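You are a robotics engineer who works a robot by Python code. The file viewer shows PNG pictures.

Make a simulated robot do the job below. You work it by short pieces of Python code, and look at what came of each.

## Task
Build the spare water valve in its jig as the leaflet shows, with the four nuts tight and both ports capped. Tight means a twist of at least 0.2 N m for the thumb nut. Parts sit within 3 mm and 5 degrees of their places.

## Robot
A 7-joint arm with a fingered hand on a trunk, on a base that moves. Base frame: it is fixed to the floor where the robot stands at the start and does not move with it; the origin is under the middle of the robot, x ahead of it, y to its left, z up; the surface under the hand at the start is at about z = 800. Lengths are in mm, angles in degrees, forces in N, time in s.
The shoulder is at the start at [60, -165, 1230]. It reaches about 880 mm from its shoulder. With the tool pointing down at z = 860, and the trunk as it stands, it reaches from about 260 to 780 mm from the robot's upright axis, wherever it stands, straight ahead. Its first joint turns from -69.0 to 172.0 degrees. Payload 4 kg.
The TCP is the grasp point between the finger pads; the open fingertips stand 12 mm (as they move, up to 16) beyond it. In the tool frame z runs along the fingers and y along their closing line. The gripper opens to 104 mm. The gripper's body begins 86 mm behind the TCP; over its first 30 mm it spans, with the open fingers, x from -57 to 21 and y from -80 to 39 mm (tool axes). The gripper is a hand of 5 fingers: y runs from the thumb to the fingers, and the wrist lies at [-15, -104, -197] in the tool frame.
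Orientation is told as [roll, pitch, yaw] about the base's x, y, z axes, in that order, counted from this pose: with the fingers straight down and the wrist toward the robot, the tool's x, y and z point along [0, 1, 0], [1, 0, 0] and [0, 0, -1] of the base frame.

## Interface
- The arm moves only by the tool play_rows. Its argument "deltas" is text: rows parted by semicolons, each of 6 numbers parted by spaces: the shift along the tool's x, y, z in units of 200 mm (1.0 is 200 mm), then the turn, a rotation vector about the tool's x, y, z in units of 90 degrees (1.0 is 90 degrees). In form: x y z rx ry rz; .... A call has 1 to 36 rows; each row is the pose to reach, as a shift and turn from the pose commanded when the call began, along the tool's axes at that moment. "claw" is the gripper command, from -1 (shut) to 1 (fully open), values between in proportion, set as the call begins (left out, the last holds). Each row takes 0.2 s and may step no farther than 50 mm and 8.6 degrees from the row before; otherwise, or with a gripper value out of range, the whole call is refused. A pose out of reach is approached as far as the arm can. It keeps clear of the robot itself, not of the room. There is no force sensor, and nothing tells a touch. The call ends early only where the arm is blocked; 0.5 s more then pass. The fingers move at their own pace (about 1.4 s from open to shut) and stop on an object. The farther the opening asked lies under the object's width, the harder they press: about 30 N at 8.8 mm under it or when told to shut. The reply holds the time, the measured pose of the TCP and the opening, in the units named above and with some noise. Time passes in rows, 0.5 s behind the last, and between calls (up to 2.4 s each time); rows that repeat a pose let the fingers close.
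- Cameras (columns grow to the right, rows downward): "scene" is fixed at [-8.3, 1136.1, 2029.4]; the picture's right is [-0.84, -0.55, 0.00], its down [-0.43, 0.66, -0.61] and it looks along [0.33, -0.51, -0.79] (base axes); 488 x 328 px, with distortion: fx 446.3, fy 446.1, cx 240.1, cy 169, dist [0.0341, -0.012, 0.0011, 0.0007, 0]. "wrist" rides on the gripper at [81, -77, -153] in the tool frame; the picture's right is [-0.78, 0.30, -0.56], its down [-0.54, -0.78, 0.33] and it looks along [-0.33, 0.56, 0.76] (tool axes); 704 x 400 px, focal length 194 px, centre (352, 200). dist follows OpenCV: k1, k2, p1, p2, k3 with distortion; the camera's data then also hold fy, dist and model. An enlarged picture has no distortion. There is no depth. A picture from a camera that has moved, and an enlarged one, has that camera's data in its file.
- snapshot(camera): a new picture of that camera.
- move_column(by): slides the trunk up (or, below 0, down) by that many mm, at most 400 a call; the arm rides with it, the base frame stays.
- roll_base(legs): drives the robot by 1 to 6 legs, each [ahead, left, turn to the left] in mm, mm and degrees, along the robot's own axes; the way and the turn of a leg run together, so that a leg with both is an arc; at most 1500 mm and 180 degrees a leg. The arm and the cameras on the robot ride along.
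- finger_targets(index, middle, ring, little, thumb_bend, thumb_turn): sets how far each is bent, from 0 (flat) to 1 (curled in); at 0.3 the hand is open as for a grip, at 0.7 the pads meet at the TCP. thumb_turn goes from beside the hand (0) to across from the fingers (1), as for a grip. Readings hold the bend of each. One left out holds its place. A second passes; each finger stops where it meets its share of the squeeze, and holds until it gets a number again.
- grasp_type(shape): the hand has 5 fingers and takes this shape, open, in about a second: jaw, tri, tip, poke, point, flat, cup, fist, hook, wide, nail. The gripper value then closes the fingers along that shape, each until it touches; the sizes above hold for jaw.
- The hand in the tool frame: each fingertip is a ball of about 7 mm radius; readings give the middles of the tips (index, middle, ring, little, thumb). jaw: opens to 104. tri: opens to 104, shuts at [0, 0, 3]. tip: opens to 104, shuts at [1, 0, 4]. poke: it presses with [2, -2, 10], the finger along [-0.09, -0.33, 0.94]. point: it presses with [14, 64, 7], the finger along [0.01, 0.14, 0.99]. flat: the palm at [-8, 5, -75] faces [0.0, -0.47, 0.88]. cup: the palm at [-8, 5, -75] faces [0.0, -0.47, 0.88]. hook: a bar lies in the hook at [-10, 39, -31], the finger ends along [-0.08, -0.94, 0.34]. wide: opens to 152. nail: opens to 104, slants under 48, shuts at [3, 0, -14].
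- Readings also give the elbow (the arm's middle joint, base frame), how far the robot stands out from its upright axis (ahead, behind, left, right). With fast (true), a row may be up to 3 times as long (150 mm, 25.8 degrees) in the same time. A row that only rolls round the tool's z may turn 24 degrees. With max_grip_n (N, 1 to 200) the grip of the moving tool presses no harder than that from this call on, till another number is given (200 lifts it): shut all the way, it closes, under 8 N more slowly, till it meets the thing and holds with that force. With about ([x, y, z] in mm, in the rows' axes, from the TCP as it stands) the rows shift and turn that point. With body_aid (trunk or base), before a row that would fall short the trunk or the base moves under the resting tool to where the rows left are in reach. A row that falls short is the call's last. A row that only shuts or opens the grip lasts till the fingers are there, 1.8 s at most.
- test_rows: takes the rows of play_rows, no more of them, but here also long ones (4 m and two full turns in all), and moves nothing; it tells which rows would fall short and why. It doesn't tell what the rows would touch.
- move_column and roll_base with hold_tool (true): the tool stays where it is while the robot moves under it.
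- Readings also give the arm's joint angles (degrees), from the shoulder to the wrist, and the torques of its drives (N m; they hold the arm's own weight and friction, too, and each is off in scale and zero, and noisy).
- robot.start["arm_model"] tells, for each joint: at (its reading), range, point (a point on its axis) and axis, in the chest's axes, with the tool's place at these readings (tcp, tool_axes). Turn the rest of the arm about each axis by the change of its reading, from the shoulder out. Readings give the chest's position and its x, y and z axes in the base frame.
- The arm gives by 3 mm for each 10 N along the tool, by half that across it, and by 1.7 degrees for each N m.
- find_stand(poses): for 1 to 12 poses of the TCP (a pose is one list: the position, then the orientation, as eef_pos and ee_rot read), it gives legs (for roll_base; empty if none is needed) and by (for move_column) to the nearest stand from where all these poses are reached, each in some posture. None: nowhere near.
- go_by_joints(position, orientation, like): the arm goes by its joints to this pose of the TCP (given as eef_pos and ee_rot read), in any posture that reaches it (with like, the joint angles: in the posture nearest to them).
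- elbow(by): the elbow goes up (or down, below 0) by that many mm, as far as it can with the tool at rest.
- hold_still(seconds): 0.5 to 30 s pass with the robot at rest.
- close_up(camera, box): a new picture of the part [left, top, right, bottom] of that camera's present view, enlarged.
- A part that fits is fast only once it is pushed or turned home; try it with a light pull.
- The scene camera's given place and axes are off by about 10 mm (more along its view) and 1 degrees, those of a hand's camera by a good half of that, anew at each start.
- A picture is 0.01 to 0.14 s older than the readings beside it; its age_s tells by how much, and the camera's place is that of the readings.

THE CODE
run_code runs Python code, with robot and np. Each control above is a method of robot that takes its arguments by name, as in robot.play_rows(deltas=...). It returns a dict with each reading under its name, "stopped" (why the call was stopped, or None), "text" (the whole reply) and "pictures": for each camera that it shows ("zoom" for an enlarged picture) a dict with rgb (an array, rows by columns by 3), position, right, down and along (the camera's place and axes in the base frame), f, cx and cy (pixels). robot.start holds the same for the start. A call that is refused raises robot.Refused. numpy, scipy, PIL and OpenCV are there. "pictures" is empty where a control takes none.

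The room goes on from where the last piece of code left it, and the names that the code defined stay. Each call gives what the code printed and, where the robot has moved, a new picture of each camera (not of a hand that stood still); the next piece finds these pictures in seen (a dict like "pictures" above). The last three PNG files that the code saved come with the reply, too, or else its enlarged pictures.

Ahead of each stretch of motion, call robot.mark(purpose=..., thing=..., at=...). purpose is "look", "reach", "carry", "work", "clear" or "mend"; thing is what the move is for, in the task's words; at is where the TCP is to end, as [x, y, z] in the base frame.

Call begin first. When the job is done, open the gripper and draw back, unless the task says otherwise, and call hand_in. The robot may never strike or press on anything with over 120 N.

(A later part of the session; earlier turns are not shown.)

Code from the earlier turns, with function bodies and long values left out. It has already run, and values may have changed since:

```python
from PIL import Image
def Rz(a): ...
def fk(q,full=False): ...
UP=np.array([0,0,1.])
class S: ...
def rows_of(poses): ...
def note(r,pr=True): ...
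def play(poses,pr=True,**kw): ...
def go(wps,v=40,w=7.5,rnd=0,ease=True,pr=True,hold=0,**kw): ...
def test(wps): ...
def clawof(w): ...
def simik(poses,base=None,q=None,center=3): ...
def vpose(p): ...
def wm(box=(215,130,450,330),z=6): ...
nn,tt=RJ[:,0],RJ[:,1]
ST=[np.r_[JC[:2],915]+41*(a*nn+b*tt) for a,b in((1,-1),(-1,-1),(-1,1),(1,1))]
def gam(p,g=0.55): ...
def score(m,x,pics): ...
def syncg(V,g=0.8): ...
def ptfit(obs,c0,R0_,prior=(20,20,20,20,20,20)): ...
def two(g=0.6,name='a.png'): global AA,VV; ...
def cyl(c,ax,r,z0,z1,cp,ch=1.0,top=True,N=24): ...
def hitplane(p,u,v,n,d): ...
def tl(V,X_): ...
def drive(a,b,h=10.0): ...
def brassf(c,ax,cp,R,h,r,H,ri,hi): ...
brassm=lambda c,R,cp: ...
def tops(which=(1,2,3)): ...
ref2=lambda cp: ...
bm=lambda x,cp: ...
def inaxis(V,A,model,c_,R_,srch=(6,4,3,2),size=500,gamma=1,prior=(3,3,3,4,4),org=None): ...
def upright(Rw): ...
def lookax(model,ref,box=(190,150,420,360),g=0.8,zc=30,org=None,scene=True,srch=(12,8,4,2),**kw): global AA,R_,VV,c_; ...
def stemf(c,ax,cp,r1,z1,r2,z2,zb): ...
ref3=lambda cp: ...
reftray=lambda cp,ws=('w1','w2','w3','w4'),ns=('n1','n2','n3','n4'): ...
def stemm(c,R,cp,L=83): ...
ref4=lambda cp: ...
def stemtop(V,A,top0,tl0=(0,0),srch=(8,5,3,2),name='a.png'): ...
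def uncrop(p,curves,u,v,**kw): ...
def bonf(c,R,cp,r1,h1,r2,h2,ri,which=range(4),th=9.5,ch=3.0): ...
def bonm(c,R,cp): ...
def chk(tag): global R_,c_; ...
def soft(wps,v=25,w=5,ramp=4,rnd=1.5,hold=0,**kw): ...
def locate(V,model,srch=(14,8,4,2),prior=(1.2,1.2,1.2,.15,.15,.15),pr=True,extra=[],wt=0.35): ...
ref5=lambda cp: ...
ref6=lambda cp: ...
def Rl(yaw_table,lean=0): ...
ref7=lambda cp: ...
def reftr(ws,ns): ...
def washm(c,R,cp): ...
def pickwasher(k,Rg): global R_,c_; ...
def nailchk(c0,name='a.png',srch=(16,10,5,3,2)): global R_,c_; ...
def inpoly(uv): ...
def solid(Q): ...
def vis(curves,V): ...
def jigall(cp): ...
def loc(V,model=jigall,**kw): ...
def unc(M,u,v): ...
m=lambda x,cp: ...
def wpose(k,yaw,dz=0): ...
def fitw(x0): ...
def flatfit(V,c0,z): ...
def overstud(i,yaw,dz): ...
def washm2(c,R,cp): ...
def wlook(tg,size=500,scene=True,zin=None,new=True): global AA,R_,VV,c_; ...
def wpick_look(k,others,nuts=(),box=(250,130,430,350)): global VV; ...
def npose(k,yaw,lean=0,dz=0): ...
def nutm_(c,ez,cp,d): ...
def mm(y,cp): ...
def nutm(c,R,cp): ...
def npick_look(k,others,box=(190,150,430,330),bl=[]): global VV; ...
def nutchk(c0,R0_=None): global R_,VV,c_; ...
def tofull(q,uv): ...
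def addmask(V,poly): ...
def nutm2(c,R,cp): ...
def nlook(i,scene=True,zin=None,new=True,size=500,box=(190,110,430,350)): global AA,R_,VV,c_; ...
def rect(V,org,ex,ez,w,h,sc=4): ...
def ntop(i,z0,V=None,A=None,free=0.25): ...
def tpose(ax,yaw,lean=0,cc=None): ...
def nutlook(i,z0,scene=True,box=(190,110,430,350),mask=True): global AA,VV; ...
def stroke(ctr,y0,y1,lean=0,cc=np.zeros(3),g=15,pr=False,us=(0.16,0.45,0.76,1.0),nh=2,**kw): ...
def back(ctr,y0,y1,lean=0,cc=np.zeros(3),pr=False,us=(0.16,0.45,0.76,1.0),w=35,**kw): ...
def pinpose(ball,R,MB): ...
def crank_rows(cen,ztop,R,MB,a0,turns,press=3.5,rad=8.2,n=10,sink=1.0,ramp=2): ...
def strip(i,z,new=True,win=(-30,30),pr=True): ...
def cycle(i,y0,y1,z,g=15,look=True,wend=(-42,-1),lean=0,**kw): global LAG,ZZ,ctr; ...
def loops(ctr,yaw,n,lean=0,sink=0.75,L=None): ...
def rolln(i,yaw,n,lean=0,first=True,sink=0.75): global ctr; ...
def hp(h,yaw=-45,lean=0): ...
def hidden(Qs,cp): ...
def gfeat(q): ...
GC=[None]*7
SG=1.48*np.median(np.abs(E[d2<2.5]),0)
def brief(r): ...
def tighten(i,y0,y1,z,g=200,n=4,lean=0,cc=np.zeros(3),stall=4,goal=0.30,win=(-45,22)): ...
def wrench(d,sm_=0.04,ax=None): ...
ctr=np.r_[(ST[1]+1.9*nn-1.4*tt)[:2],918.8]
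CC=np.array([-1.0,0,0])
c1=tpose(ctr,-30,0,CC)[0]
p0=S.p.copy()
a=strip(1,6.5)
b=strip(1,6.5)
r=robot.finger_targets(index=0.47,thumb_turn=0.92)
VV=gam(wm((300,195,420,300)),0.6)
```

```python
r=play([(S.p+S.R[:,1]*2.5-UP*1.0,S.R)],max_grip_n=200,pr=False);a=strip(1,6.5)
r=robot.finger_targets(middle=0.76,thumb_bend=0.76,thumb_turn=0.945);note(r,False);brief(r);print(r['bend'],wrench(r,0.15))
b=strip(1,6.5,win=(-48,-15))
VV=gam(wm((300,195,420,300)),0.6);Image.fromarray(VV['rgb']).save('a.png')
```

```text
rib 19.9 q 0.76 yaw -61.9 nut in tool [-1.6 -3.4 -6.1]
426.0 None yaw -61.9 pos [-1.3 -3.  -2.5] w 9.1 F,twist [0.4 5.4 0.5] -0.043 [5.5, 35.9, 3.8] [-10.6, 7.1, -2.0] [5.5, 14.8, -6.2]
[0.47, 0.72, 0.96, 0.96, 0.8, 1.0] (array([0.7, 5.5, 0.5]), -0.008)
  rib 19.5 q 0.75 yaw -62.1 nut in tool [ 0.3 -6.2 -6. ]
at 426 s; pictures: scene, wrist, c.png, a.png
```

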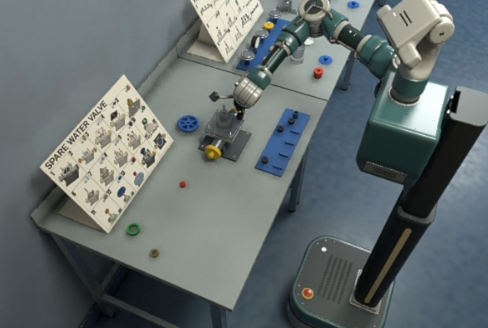

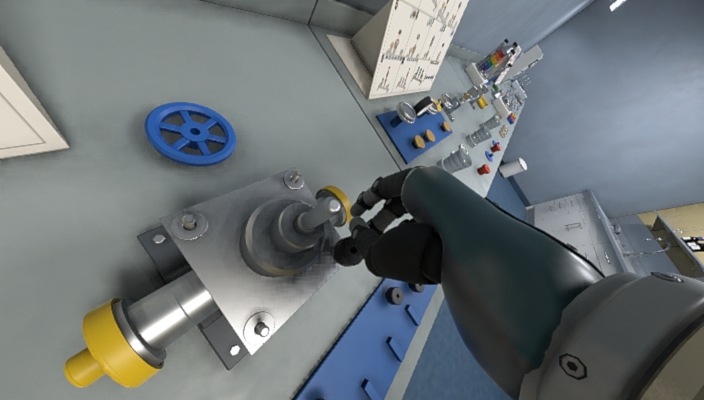

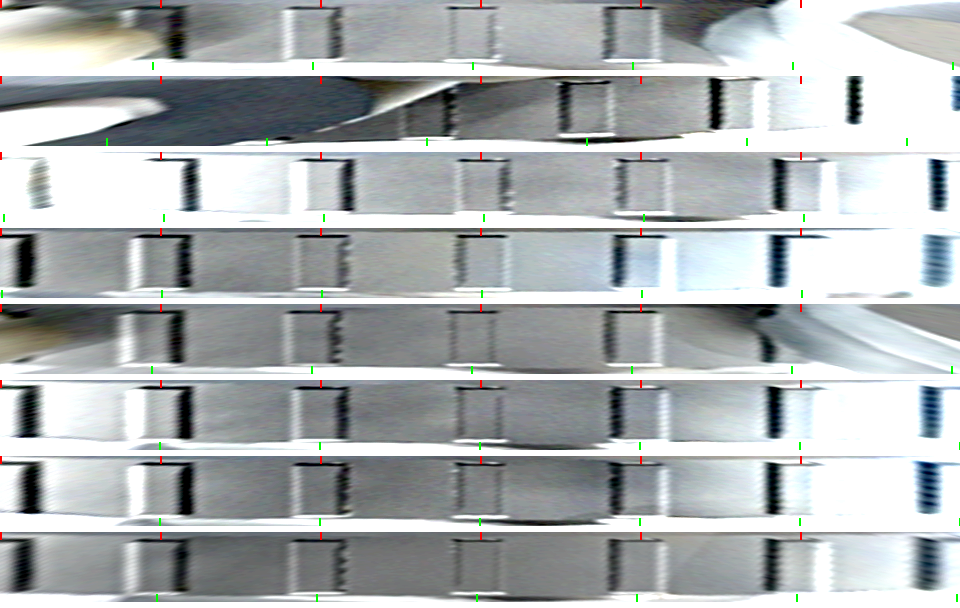

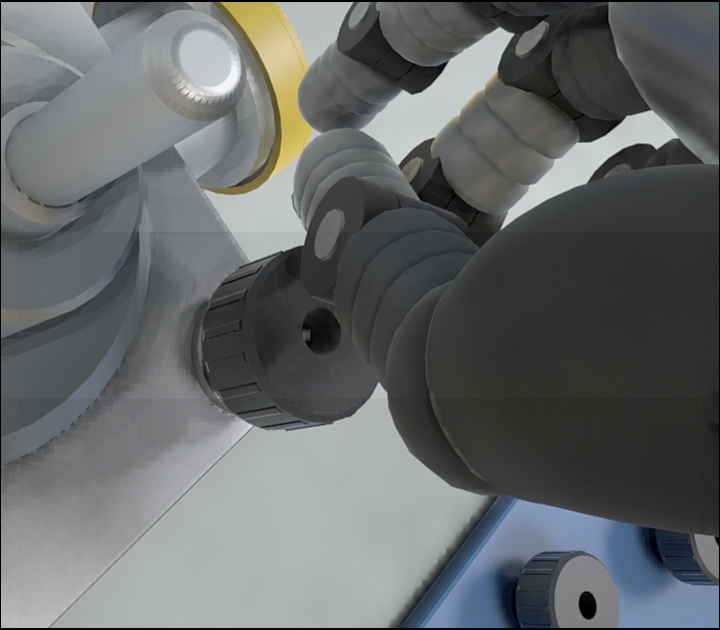

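```python
robot.mark(purpose='mend',thing='thumb nut',at=[float(v) for v in ST[1]])
p0=S.p.copy();ey=S.R[:,1];PIN=np.array([0.7,-0.5,3.4])
kc=np.r_[(ST[1]+1.9*nn-1.2*tt)[:2],915.3]
pk,Rk=tpose(kc,5,-55,PIN)
wps=[(p0+ey*5+UP*6,S.R),(p0+ey*7+UP*20,S.R),(p0+UP*32-tt*14-nn*4,Rl(-40,-15)),(pk-Rk[:,2]*38+UP*6,Rk)]
seq=wps+[(pk,Rk),tpose(kc,-35,-55,PIN)]
simik(seq);t_=robot.test_rows(deltas=rows_of(seq))['text'].split('fingertips')[0];print(t_)
if t_.startswith('every'):
    r=go(wps,v=12,w=8,rnd=0.5,pr=False);brief(r)
    r=robot.grasp_type(shape='tip');note(r,False);print(r['fingertips'])
    r=go([(pk-Rk[:,2]*14+UP*3,Rk)],v=7,claw=clawof(36),max_grip_n=200,hold=1,pr=False);brief(r)
    o=nutlook(1,6.5,mask=False)
```

```text
[607. 217. 924.] [  0.   0. -52.] [  93.   29. -112.  101.   63.  -96.  137.] 0.0 0.0
[608. 215. 938.] [  0.   0. -52.] [  95.   29. -111.  101.   64.  -97.  136.] 0.0 0.0
[602. 206. 950.] [ 15.   0. -30.] [  92.   47. -108.  119.   43.  -81.  126.] 0.0 0.0
[611. 189. 944.] [55.  0. 15.] [ 101.   61. -137.   99.   30.   18.  118.] 0.0 0.0
[603. 219. 917.] [55.  0. 15.] [  88.   60. -124.   99.   29.   13.  115.] 0.0 0.0
[601. 219. 917.] [ 55.   0. -25.] [ 26.  58. -55. 121.  -2. -46. 134.] 0.0 0.0
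every row is in reach

429.5 None yaw 5.5 pos [-3.2  1.4 -1.1] w 19.4 F,twist [ 0.9  0.2 -0. ] -0.094 [5.5, 35.9, 3.8] [-9.6, -4.3, -7.7] [8.0, 3.1, -0.8]
[[-0.5, 57.3, 1.8], [-8.4, -5.0, -45.0], [-25.1, -6.7, -55.8], [-35.1, -8.2, -62.3], [2.1, -57.9, 1.7]]
432.2 None yaw 5.4 pos [-3.3  2.2 -0.8] w 34.8 F,twist [ 0.3 -0.   0.1] 0.002 [-0.2, 23.6, 4.4] [-9.3, -2.4, -46.9] [0.2, -25.5, 3.0]
nut top [('wrist', np.float64(6.65), np.float64(0.39), 64), ('scene', np.float64(6.68), np.float64(0.19), 68)]
arm err [-1.89  1.88 -1.04] nut in tool [ 4.   -0.44 14.31]
at 432 s; pictures: scene, wrist, b.png, a.png
```

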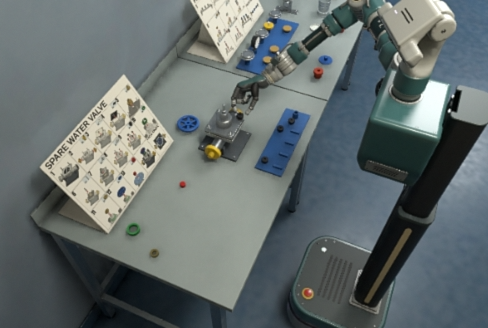

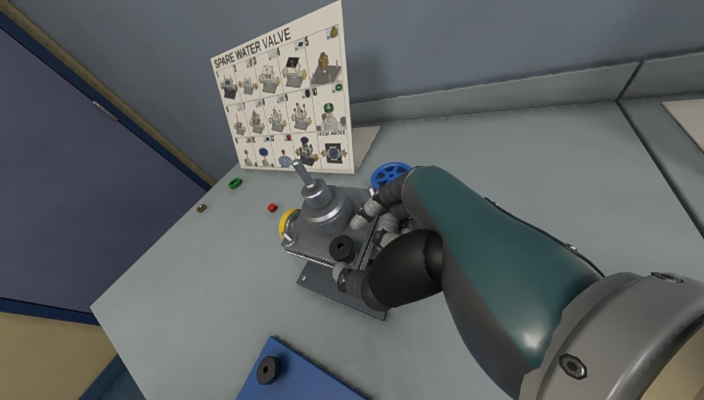

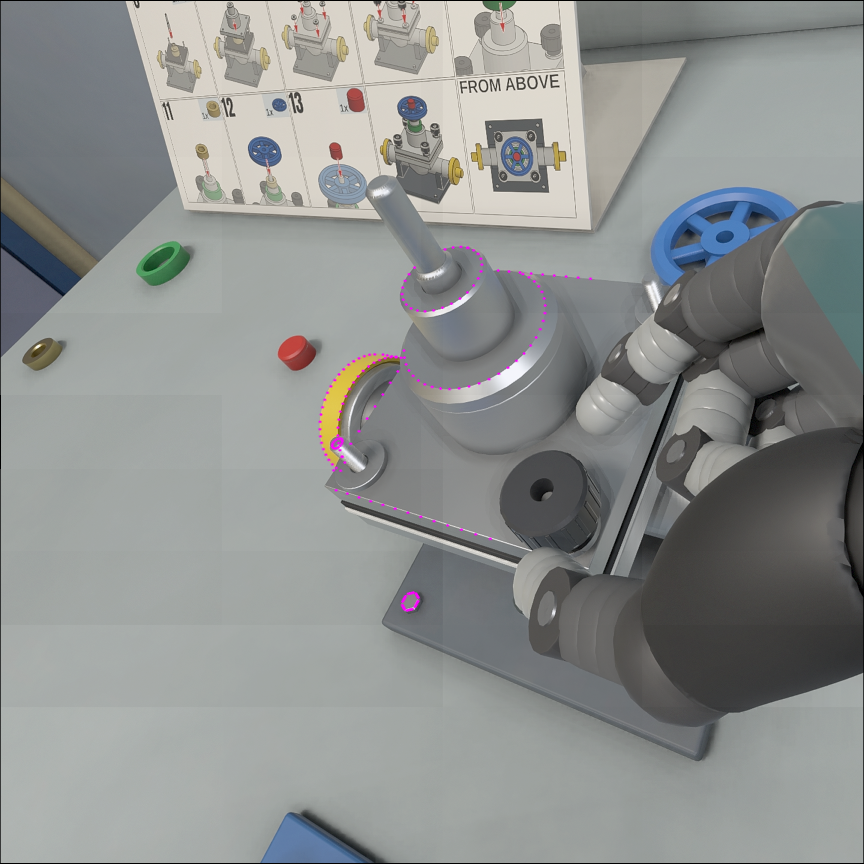

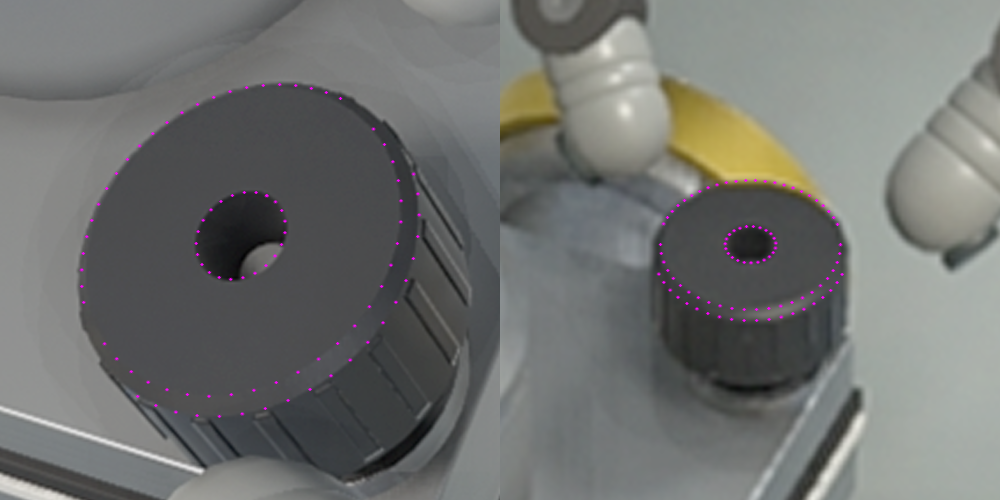

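```python
robot.mark(purpose='work',thing='thumb nut',at=[float(v) for v in pk])
kc=kc-Rk[:,2]*0.5
pk,Rk=tpose(kc,5,-55,PIN)
r=go([(pk,Rk)],v=6,pr=False);brief(r);a=strip(1,6.6,win=(-20,40))
r=play([(pk,Rk)]*2,claw=-1,max_grip_n=200,pr=False);brief(r);b=strip(1,6.6,win=(0,45));print(wrench(r,0.15))
VV=gam(wm((300,195,420,300)),0.6);Image.fromarray(VV['rgb']).save('a.png')
yy=5
for k in range(2):
    yy-=8;a=b;r=play([tpose(kc,yy,-55,PIN)],pr=False);brief(r);b=strip(1,6.6,win=(0,45));print('  nut',round((a-b+2)%20-2,1),wrench(r,0.15))
```

```text
433.3 None yaw 5.5 pos [-1.5  1.9 -1.1] w 34.8 F,twist [ 1.4  0.8 -0.8] -0.02 [-0.2, 23.6, 4.4] [-8.7, -3.6, -46.7] [0.3, -25.4, 3.3]
  rib 0.4 q 0.7 yaw 5.5 nut in tool [ 6.1 -2.  -0.5]
434.8 None yaw 5.6 pos [-2.   2.2 -0.9] w 16.6 F,twist [ 0.4 -1.5  0.3] -0.076 [0.1, 13.6, 3.8] [-9.1, -2.9, -51.2] [-1.1, -18.1, 2.9]
  rib 0.7 q 0.75 yaw 5.5 nut in tool [ 5.7 -1.6 -0.7]
(array([ 1.6, -1.6, -0.2]), -0.422)
435.6 None yaw -2.1 pos [-2.8  2.1 -0.9] w 15.3 F,twist [ 2.3 -1.1 -1.4] 0.076 [0.1, 14.7, 3.5] [-8.2, -2.7, -56.8] [-2.0, -18.3, 1.8]
  rib 18.1 q 0.69 yaw -2.0 nut in tool [ 6.1 -1.7 -2.2]
  nut 2.6 (array([ 2.9, -1.2, -1.9]), -0.091)
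436.4 None yaw -10.2 pos [-2.5 -1.2 -1.1] w 15.3 F,twist [ 4.8  3.6 -2.1] 0.074 [-0.2, 14.0, 3.1] [-8.6, -1.8, -58.7] [-1.2, -18.4, 1.6]
  rib 13.5 q 0.64 yaw -10.2 nut in tool [ 6.7 -1.1  1.3]
  nut 4.6 (array([ 4.7,  3.7, -2. ]), 0.104)
at 436 s; pictures: scene, wrist, a.png, c.png
```

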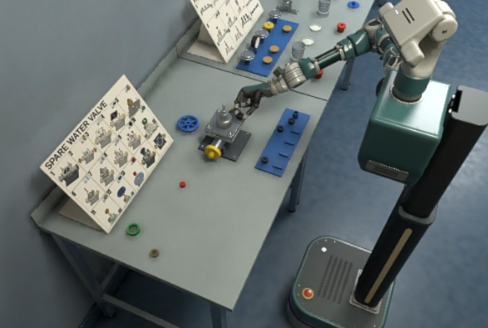

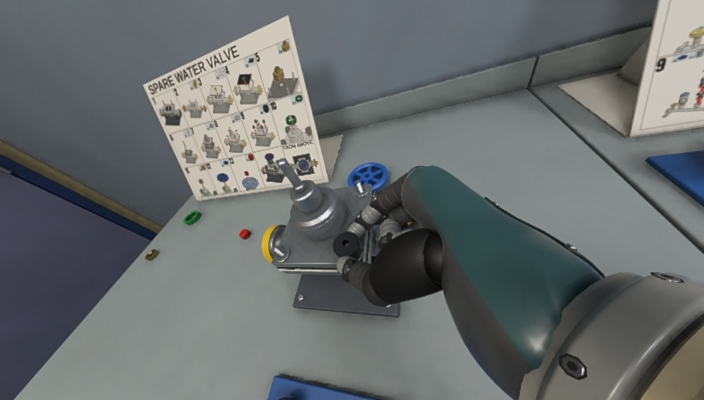

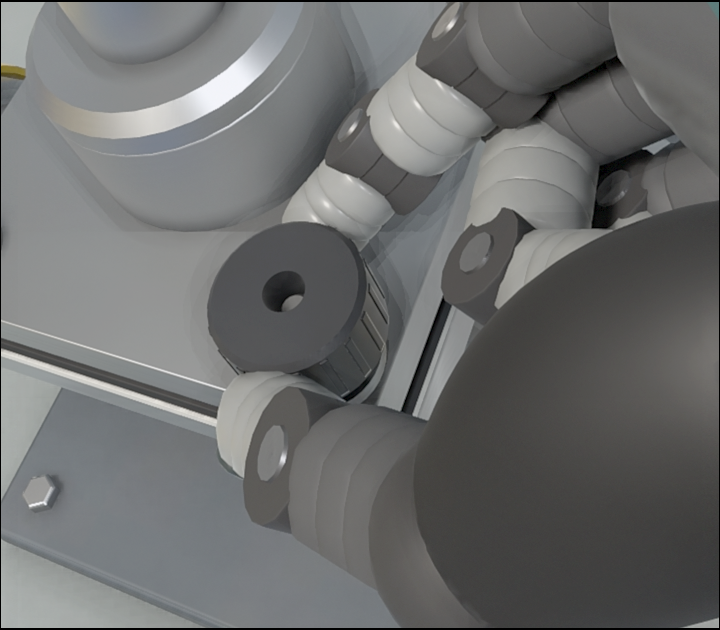

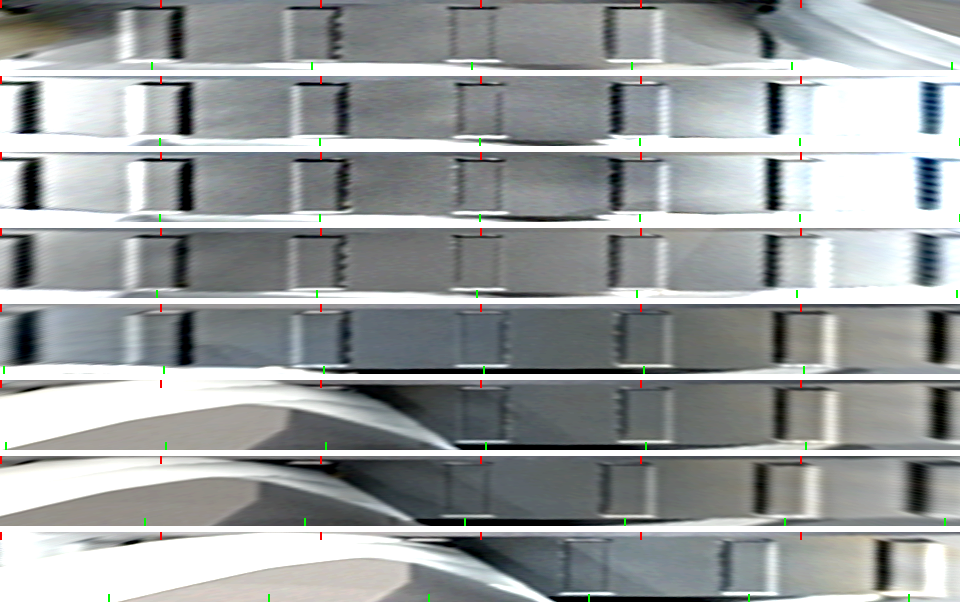

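```python
def wrench6(d,sm=(0.3,0.3,1.0)):
    q=np.array(d['joint angles']);pp,RR,pts,axs=fk(q,True);F=gfeat(q);e=np.array(d['joint torques'])-np.array([F[j]@GC[j] for j in range(7)])
    J=np.c_[np.cross(axs,pp+RR@PIN-pts)/1000,axs];ey=RR[:,1]
    # two-point pinch: almost no moment about the pinch line
    A_=np.vstack([J/SG[:,None],np.r_[0,0,0,ey/0.03][None],np.c_[np.zeros((3,3)),np.diag(1/np.array(sm))]]);f=np.linalg.lstsq(A_,np.r_[e/SG,0,0,0,0],rcond=None)[0]
    return f[:3].round(1),'M tool',(RR.T@f[3:]).round(2),'twist',round(float(-f[5]),2),'+-',round(float(np.sqrt(np.linalg.inv(A_.T@A_)[5,5])),2)
for l in S.log[-4:]: print(l[0]['time_s'],l[0]['joint angles'],wrench6(l[0]))
for k in range(3):
    yy-=8;a=b;r=play([tpose(kc,yy,-55,PIN)],pr=False);brief(r);b=strip(1,6.6,win=(0,45));t=(a-b+2)%20-2;print('  nut',round(t,1),wrench6(r),r['joint angles'])
    if t<1.5 or r['stopped']: break
```

```text
433.3 [91.0, 58.7, -128.8, 99.3, 38.5, 13.1, 106.0] (array([ 1. ,  0.9, -0.9]), 'M tool', array([-0.15, -0.  , -0.02]), 'twist', 0.11, '+-', 0.26)
434.8 [91.1, 58.7, -128.9, 99.3, 38.5, 13.2, 106.1] (array([ 1.9, -1.9,  0.4]), 'M tool', array([ 0.79,  0.01, -0.  ]), 'twist', -0.64, '+-', 0.26)
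435.6 [73.6, 64.5, -106.5, 104.6, 44.5, 0.4, 96.0] (array([ 2.6, -1.4, -1.2]), 'M tool', array([0.21, 0.01, 0.05]), 'twist', -0.14, '+-', 0.38)
436.4 [45.5, 65.5, -73.4, 109.8, 32.7, -13.4, 101.5] (array([ 4.8,  3.6, -2.1]), 'M tool', array([-0.08, -0.  ,  0.05]), 'twist', 0.09, '+-', 0.28)
437.0 None yaw -18.4 pos [-3.3 -1.5 -0.9] w 15.3 F,twist [ 4.8  5.5 -2.3] 0.068 [-0.2, 14.0, 3.1] [-8.6, -1.8, -58.7] [-1.4, -16.2, 1.9]
  rib 13.3 q 0.74 yaw -18.3 nut in tool [ 7.4 -1.2  1.5]
  nut 0.2 (array([ 4.6,  5.7, -2.3]), 'M tool', array([-0.2 ,  0.  ,  0.04]), 'twist', 0.18, '+-', 0.2) [30.4, 62.7, -57.0, 114.6, 17.9, -24.5, 112.9]
at 437 s; pictures: scene, wrist, c.png
```

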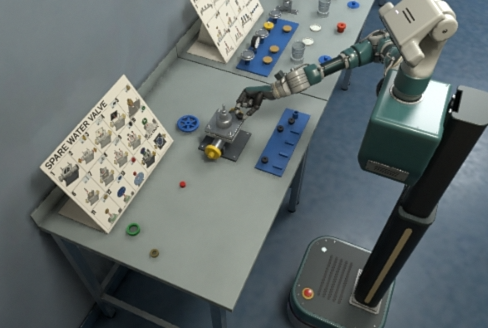

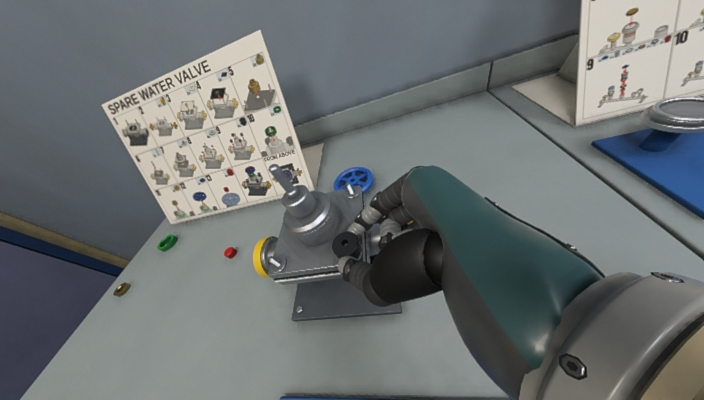

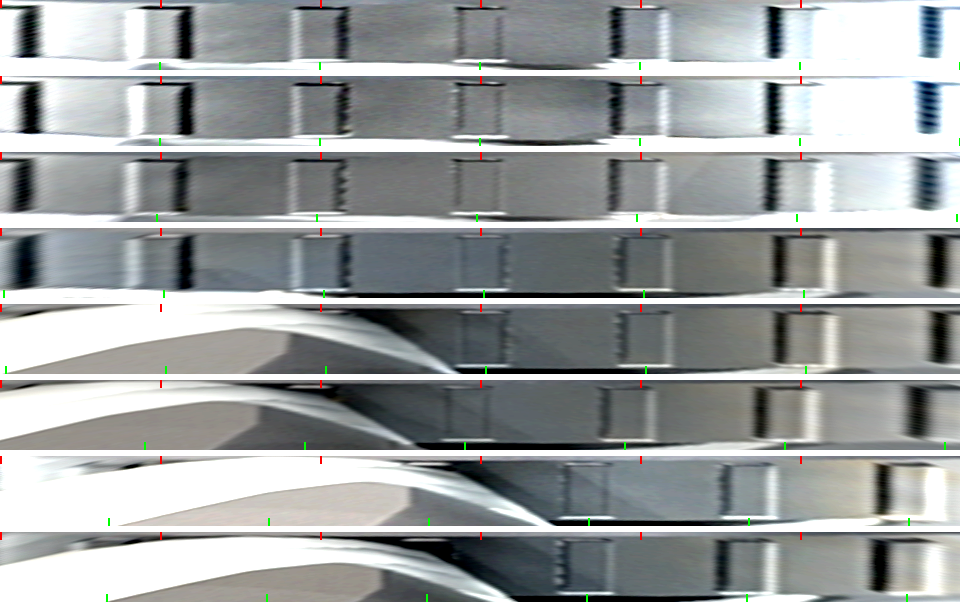

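```python
for k in range(3):
    F_=wrench6(S.r)[0];Ax=Rz(S.r['robot x, y, heading'][2]);dd=-(Ax@F_)/1.6;dd=dd*min(1,4/np.linalg.norm(dd));kc=kc+dd
    yy-=7;a=b;r=play([tpose(kc,yy+5,-55,PIN),tpose(kc,yy,-55,PIN)],pr=False);brief(r);b=strip(1,6.6,win=(0,45));t=(a-b+2)%20-2;print('  nut',round(t,1),wrench6(r))
    if (t<1.0 and k>0) or r['stopped']: break
VV=gam(wm((300,195,420,300)),0.6);Image.fromarray(VV['rgb']).save('a.png')
```

```text
438.0 None yaw -26.2 pos [ -4.  -10.2  -2.7] w 11.2 F,twist [ 7.3 14.2  0.2] -0.139 [2.1, 5.4, 1.5] [-8.6, -1.8, -58.7] [-1.9, -9.8, 0.6]
  rib 15.9 q 0.29 yaw -26.1 nut in tool [14.4 -3.5 10.6]
  nut 17.4 (array([ 6.6, 14.9,  0.1]), 'M tool', array([-0.32, -0.01, -0.08]), 'twist', 0.21, '+-', 0.17)
438.8 None yaw -32.8 pos [-4.  -4.  -0.9] w 9.7 F,twist [5.2 9.7 0.6] 0.012 [-0.1, 8.2, 3.0] [-8.1, -3.4, -52.0] [-4.2, -10.5, 1.0]
  rib 8.7 q 0.25 yaw -32.8 nut in tool [13.5 -4.1  8.6]
  nut 7.2 (array([5.1, 9.8, 0.6]), 'M tool', array([-0.06, -0.01,  0.01]), 'twist', 0.06, '+-', 0.16)
439.7 None yaw -39.8 pos [-3.3 -1.7 -2.6] w 6.6 F,twist [ 5.3  5.6 -0. ] 0.128 [2.3, 7.1, 2.1] [-8.3, -2.9, -51.4] [-3.5, -9.7, 2.7]
  rib 5.8 q 0.38 yaw -39.8 nut in tool [13.6 -4.5 11.6]
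  nut 2.9 (array([ 5.2,  5.8, -0.1]), 'M tool', array([-0.21, -0.01,  0.08]), 'twist', 0.21, '+-', 0.16)
at 440 s; pictures: scene, wrist, c.png, a.png
```

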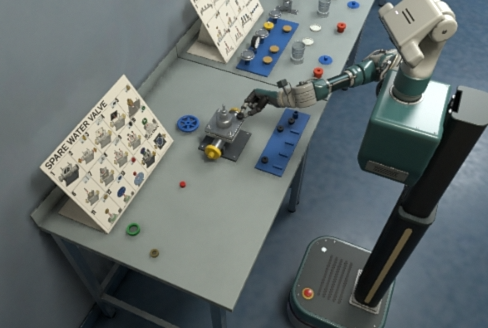

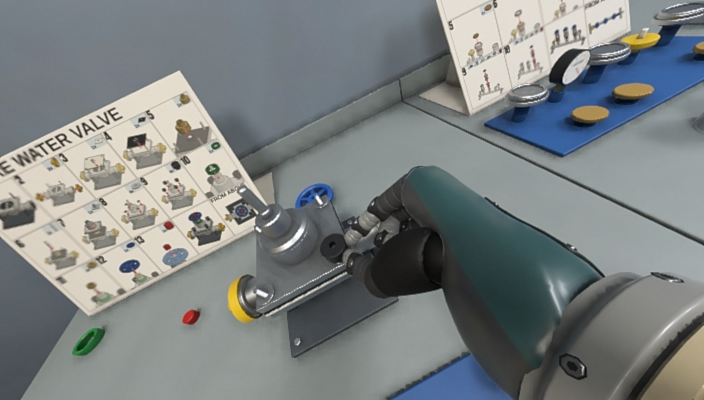

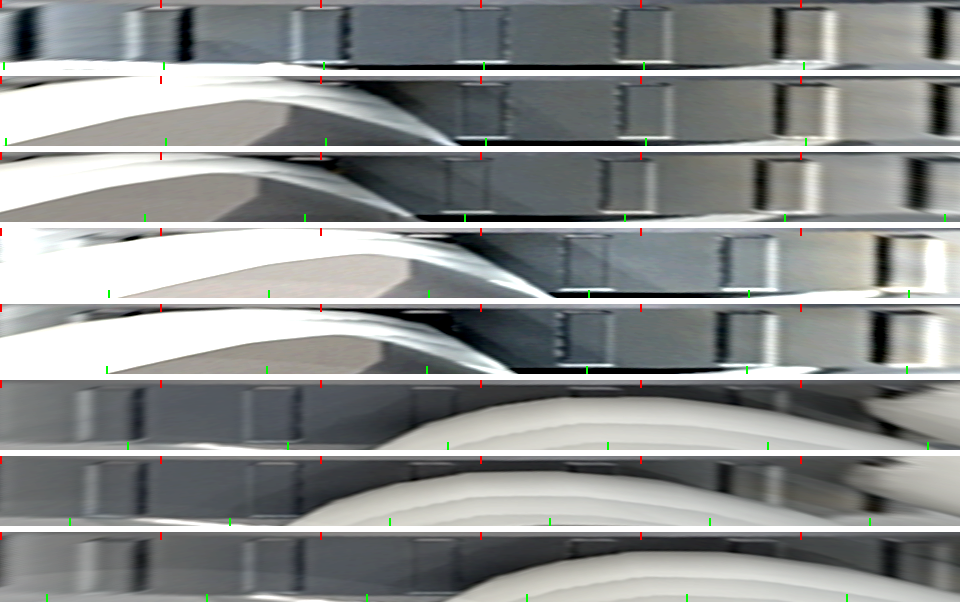

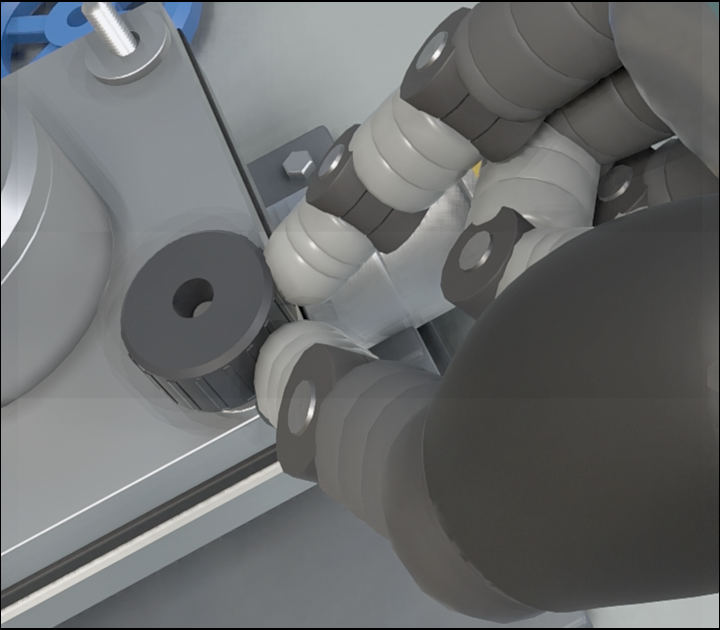

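```python
kc=np.r_[(ST[1]+2.0*nn-0.8*tt)[:2],915.5];PD=PIN+np.array([0,0,-3.0])
r=play([(S.p,S.R)],claw=clawof(36),pr=False)
pk,Rk=tpose(kc,-22,-55,PD)
seq=[(pk,Rk),tpose(kc,-60,-55,PD)];simik(seq);test(seq)
r=go([(pk-Rk[:,2]*6,Rl(-26,-55)),(pk,Rk)],v=7,w=7,pr=False,hold=1);brief(r);a=strip(1,6.6,win=(-10,40));print(r['joint angles'])
o=nutlook(1,6.6,mask=False);ph,Rh=vpose(VV);print('mid knurl in tool',Rh.T@(ST[1]-UP*0.4-ph))
```

```text
[602. 221. 915.] [ 55.   0. -12.] [ 26.  60. -51. 115.  15. -29. 115.] 0.0 0.0
[601. 221. 915.] [ 55.   0. -50.] [ 10.  33. -38. 123. -21. -74. 128.] 0.0 0.0
every row is in reach

442.2 None yaw -21.6 pos [-3.7  0.7 -1.1] w 36.5 F,twist [ 1.   0.3 -0.3] -0.115 [0.3, 24.7, 4.5] [-8.5, -2.7, -46.6] [-0.4, -26.0, 3.2]
  rib 14.3 q 0.67 yaw -21.4 nut in tool [ 5.3  0.  -3.6]
[26.3, 60.5, -52.8, 116.2, 13.7, -29.1, 116.0]
nut top [('wrist', np.float64(6.66), np.float64(0.39), 70), ('scene', np.float64(6.62), np.float64(0.2), 68)]
arm err [-1.75  1.8  -0.85] nut in tool [ 5.84 -0.4  -4.48]
mid knurl in tool [ 0.08 -0.36 -0.41]
at 442 s; pictures: scene, wrist, c.png, b.png, a.png
```

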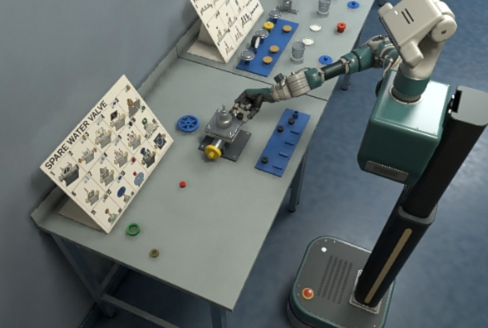

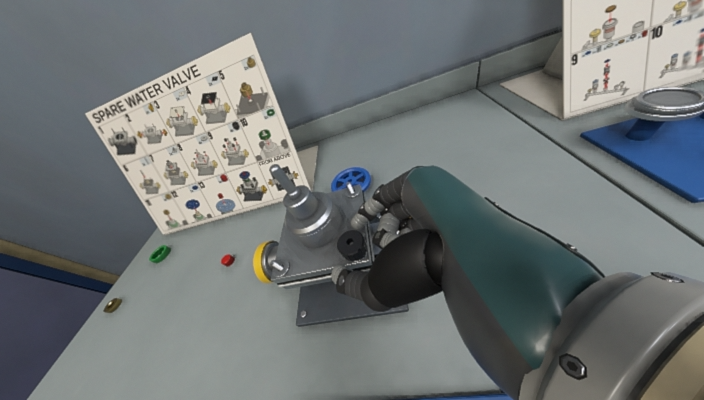

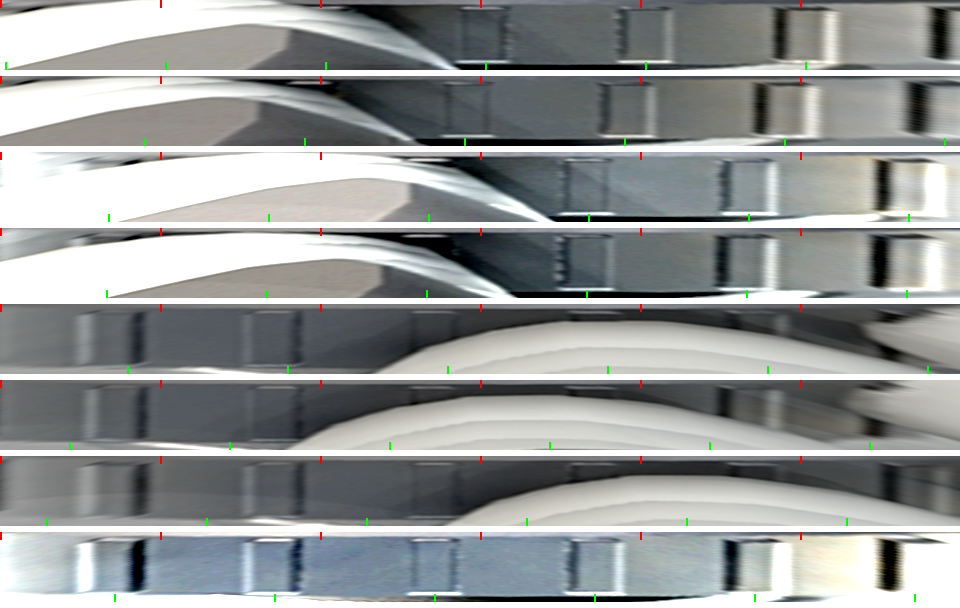

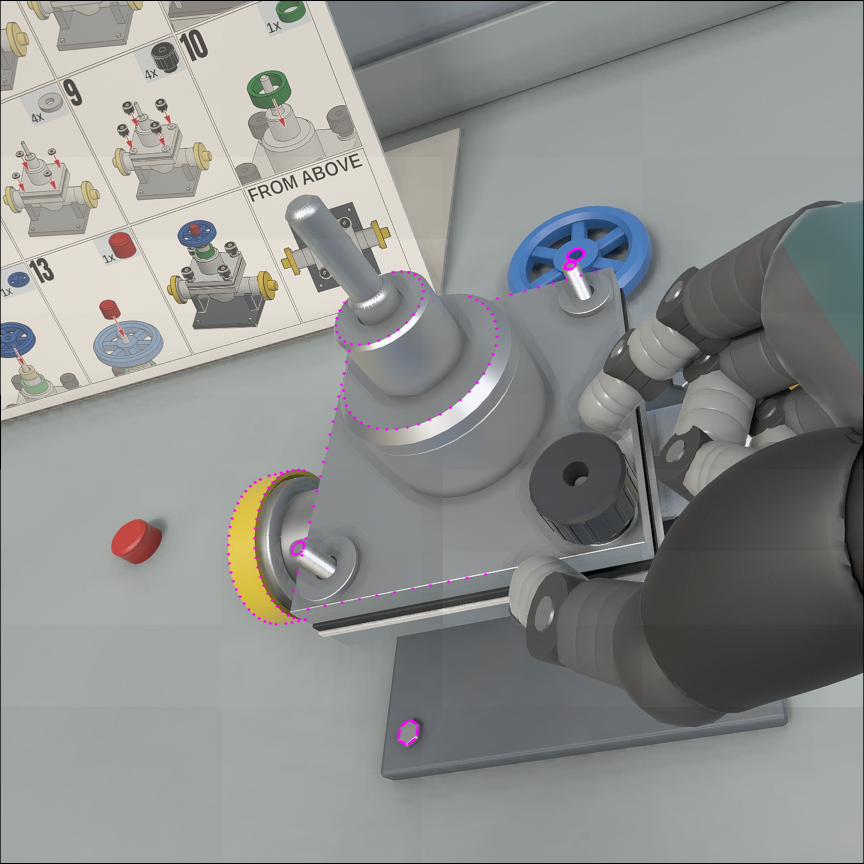

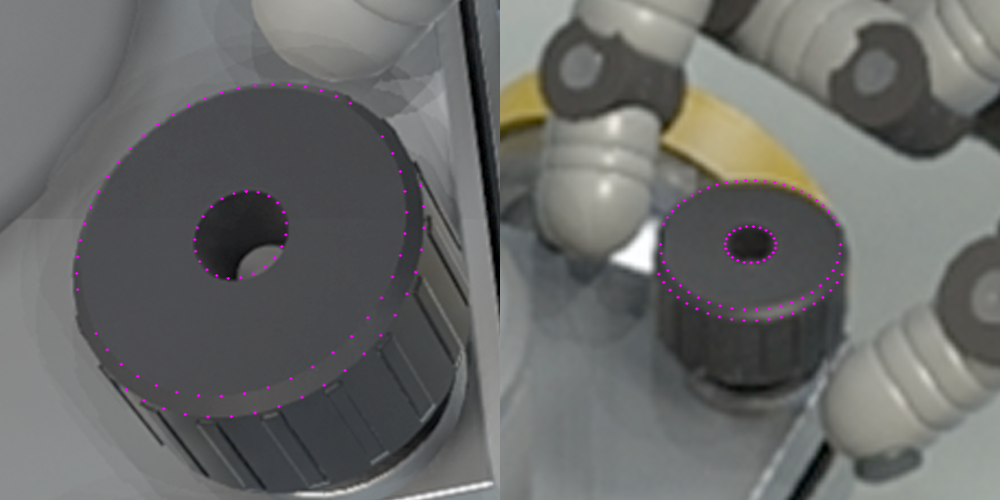

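```python
kc=kc+UP*0.8
def leantight(i,kc,y0,lean,PD,n=4,d=8,z=6.6,win=(0,45),a=None):
    r=play([tpose(kc,y0,lean,PD)]*4,claw=-1,max_grip_n=200,pr=False);brief(r);b=strip(i,z,win=win);tot=0;yy=y0
    for k in range(n):
        yy-=d;a=b;r=play([tpose(kc,yy+d*u,lean,PD) for u in ((0,) if d<8.5 else (0.5,0))],pr=False);brief(r);b=strip(i,z,win=win);t=(a-b+2)%20-2;tot+=t;print('  nut',round(t,1),'total',round(tot,1),wrench6(r))
        if (t<1.0 and k>0) or r['stopped'] or r['gripper_width']<12: break
    VV=gam(wm((300,195,420,300)),0.6);Image.fromarray(VV['rgb']).save('a.png');return r
r=leantight(1,kc,-22,-55,PD)
```

```text
444.2 None yaw -21.2 pos [-1.6  8.2 -2.2] w 15.7 F,twist [ -4.8 -11.    2.7] 0.171 [1.4, 12.4, 2.8] [-7.9, -3.6, -56.1] [2.6, -11.5, 2.3]
  rib 14.7 q 0.7 yaw -21.2 nut in tool [ 1.4  1.3 -9.9]
444.9 None yaw -29.2 pos [-1.   8.8 -1.5] w 15.2 F,twist [ -6.3 -12.5   1.9] 0.027 [2.0, 12.5, 3.0] [-8.0, -2.8, -57.4] [1.4, -12.2, 1.6]
  rib 13.8 q 0.71 yaw -29.1 nut in tool [  1.    2.  -10.4]
  nut 0.9 total 0.9 (array([ -6.1, -13.8,   2.3]), 'M tool', array([ 0.37, -0.  ,  0.06]), 'twist', -0.27, '+-', 0.16)
445.5 None yaw -36.9 pos [ 0.7 10.8 -1. ] w 14.7 F,twist [ -9.8 -14.2   2.6] 0.177 [2.0, 11.8, 2.7] [-8.0, -2.8, -57.4] [1.8, -10.8, 0.6]
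  rib 13.8 q 0.7 yaw -36.9 nut in tool [  0.7   2.5 -11.8]
  nut 0.0 total 0.9 (array([-10. , -15.2,   3. ]), 'M tool', array([ 0.09, -0.  ,  0.14]), 'twist', 0.0, '+-', 0.16)
at 445 s; pictures: scene, wrist, c.png, a.png
```

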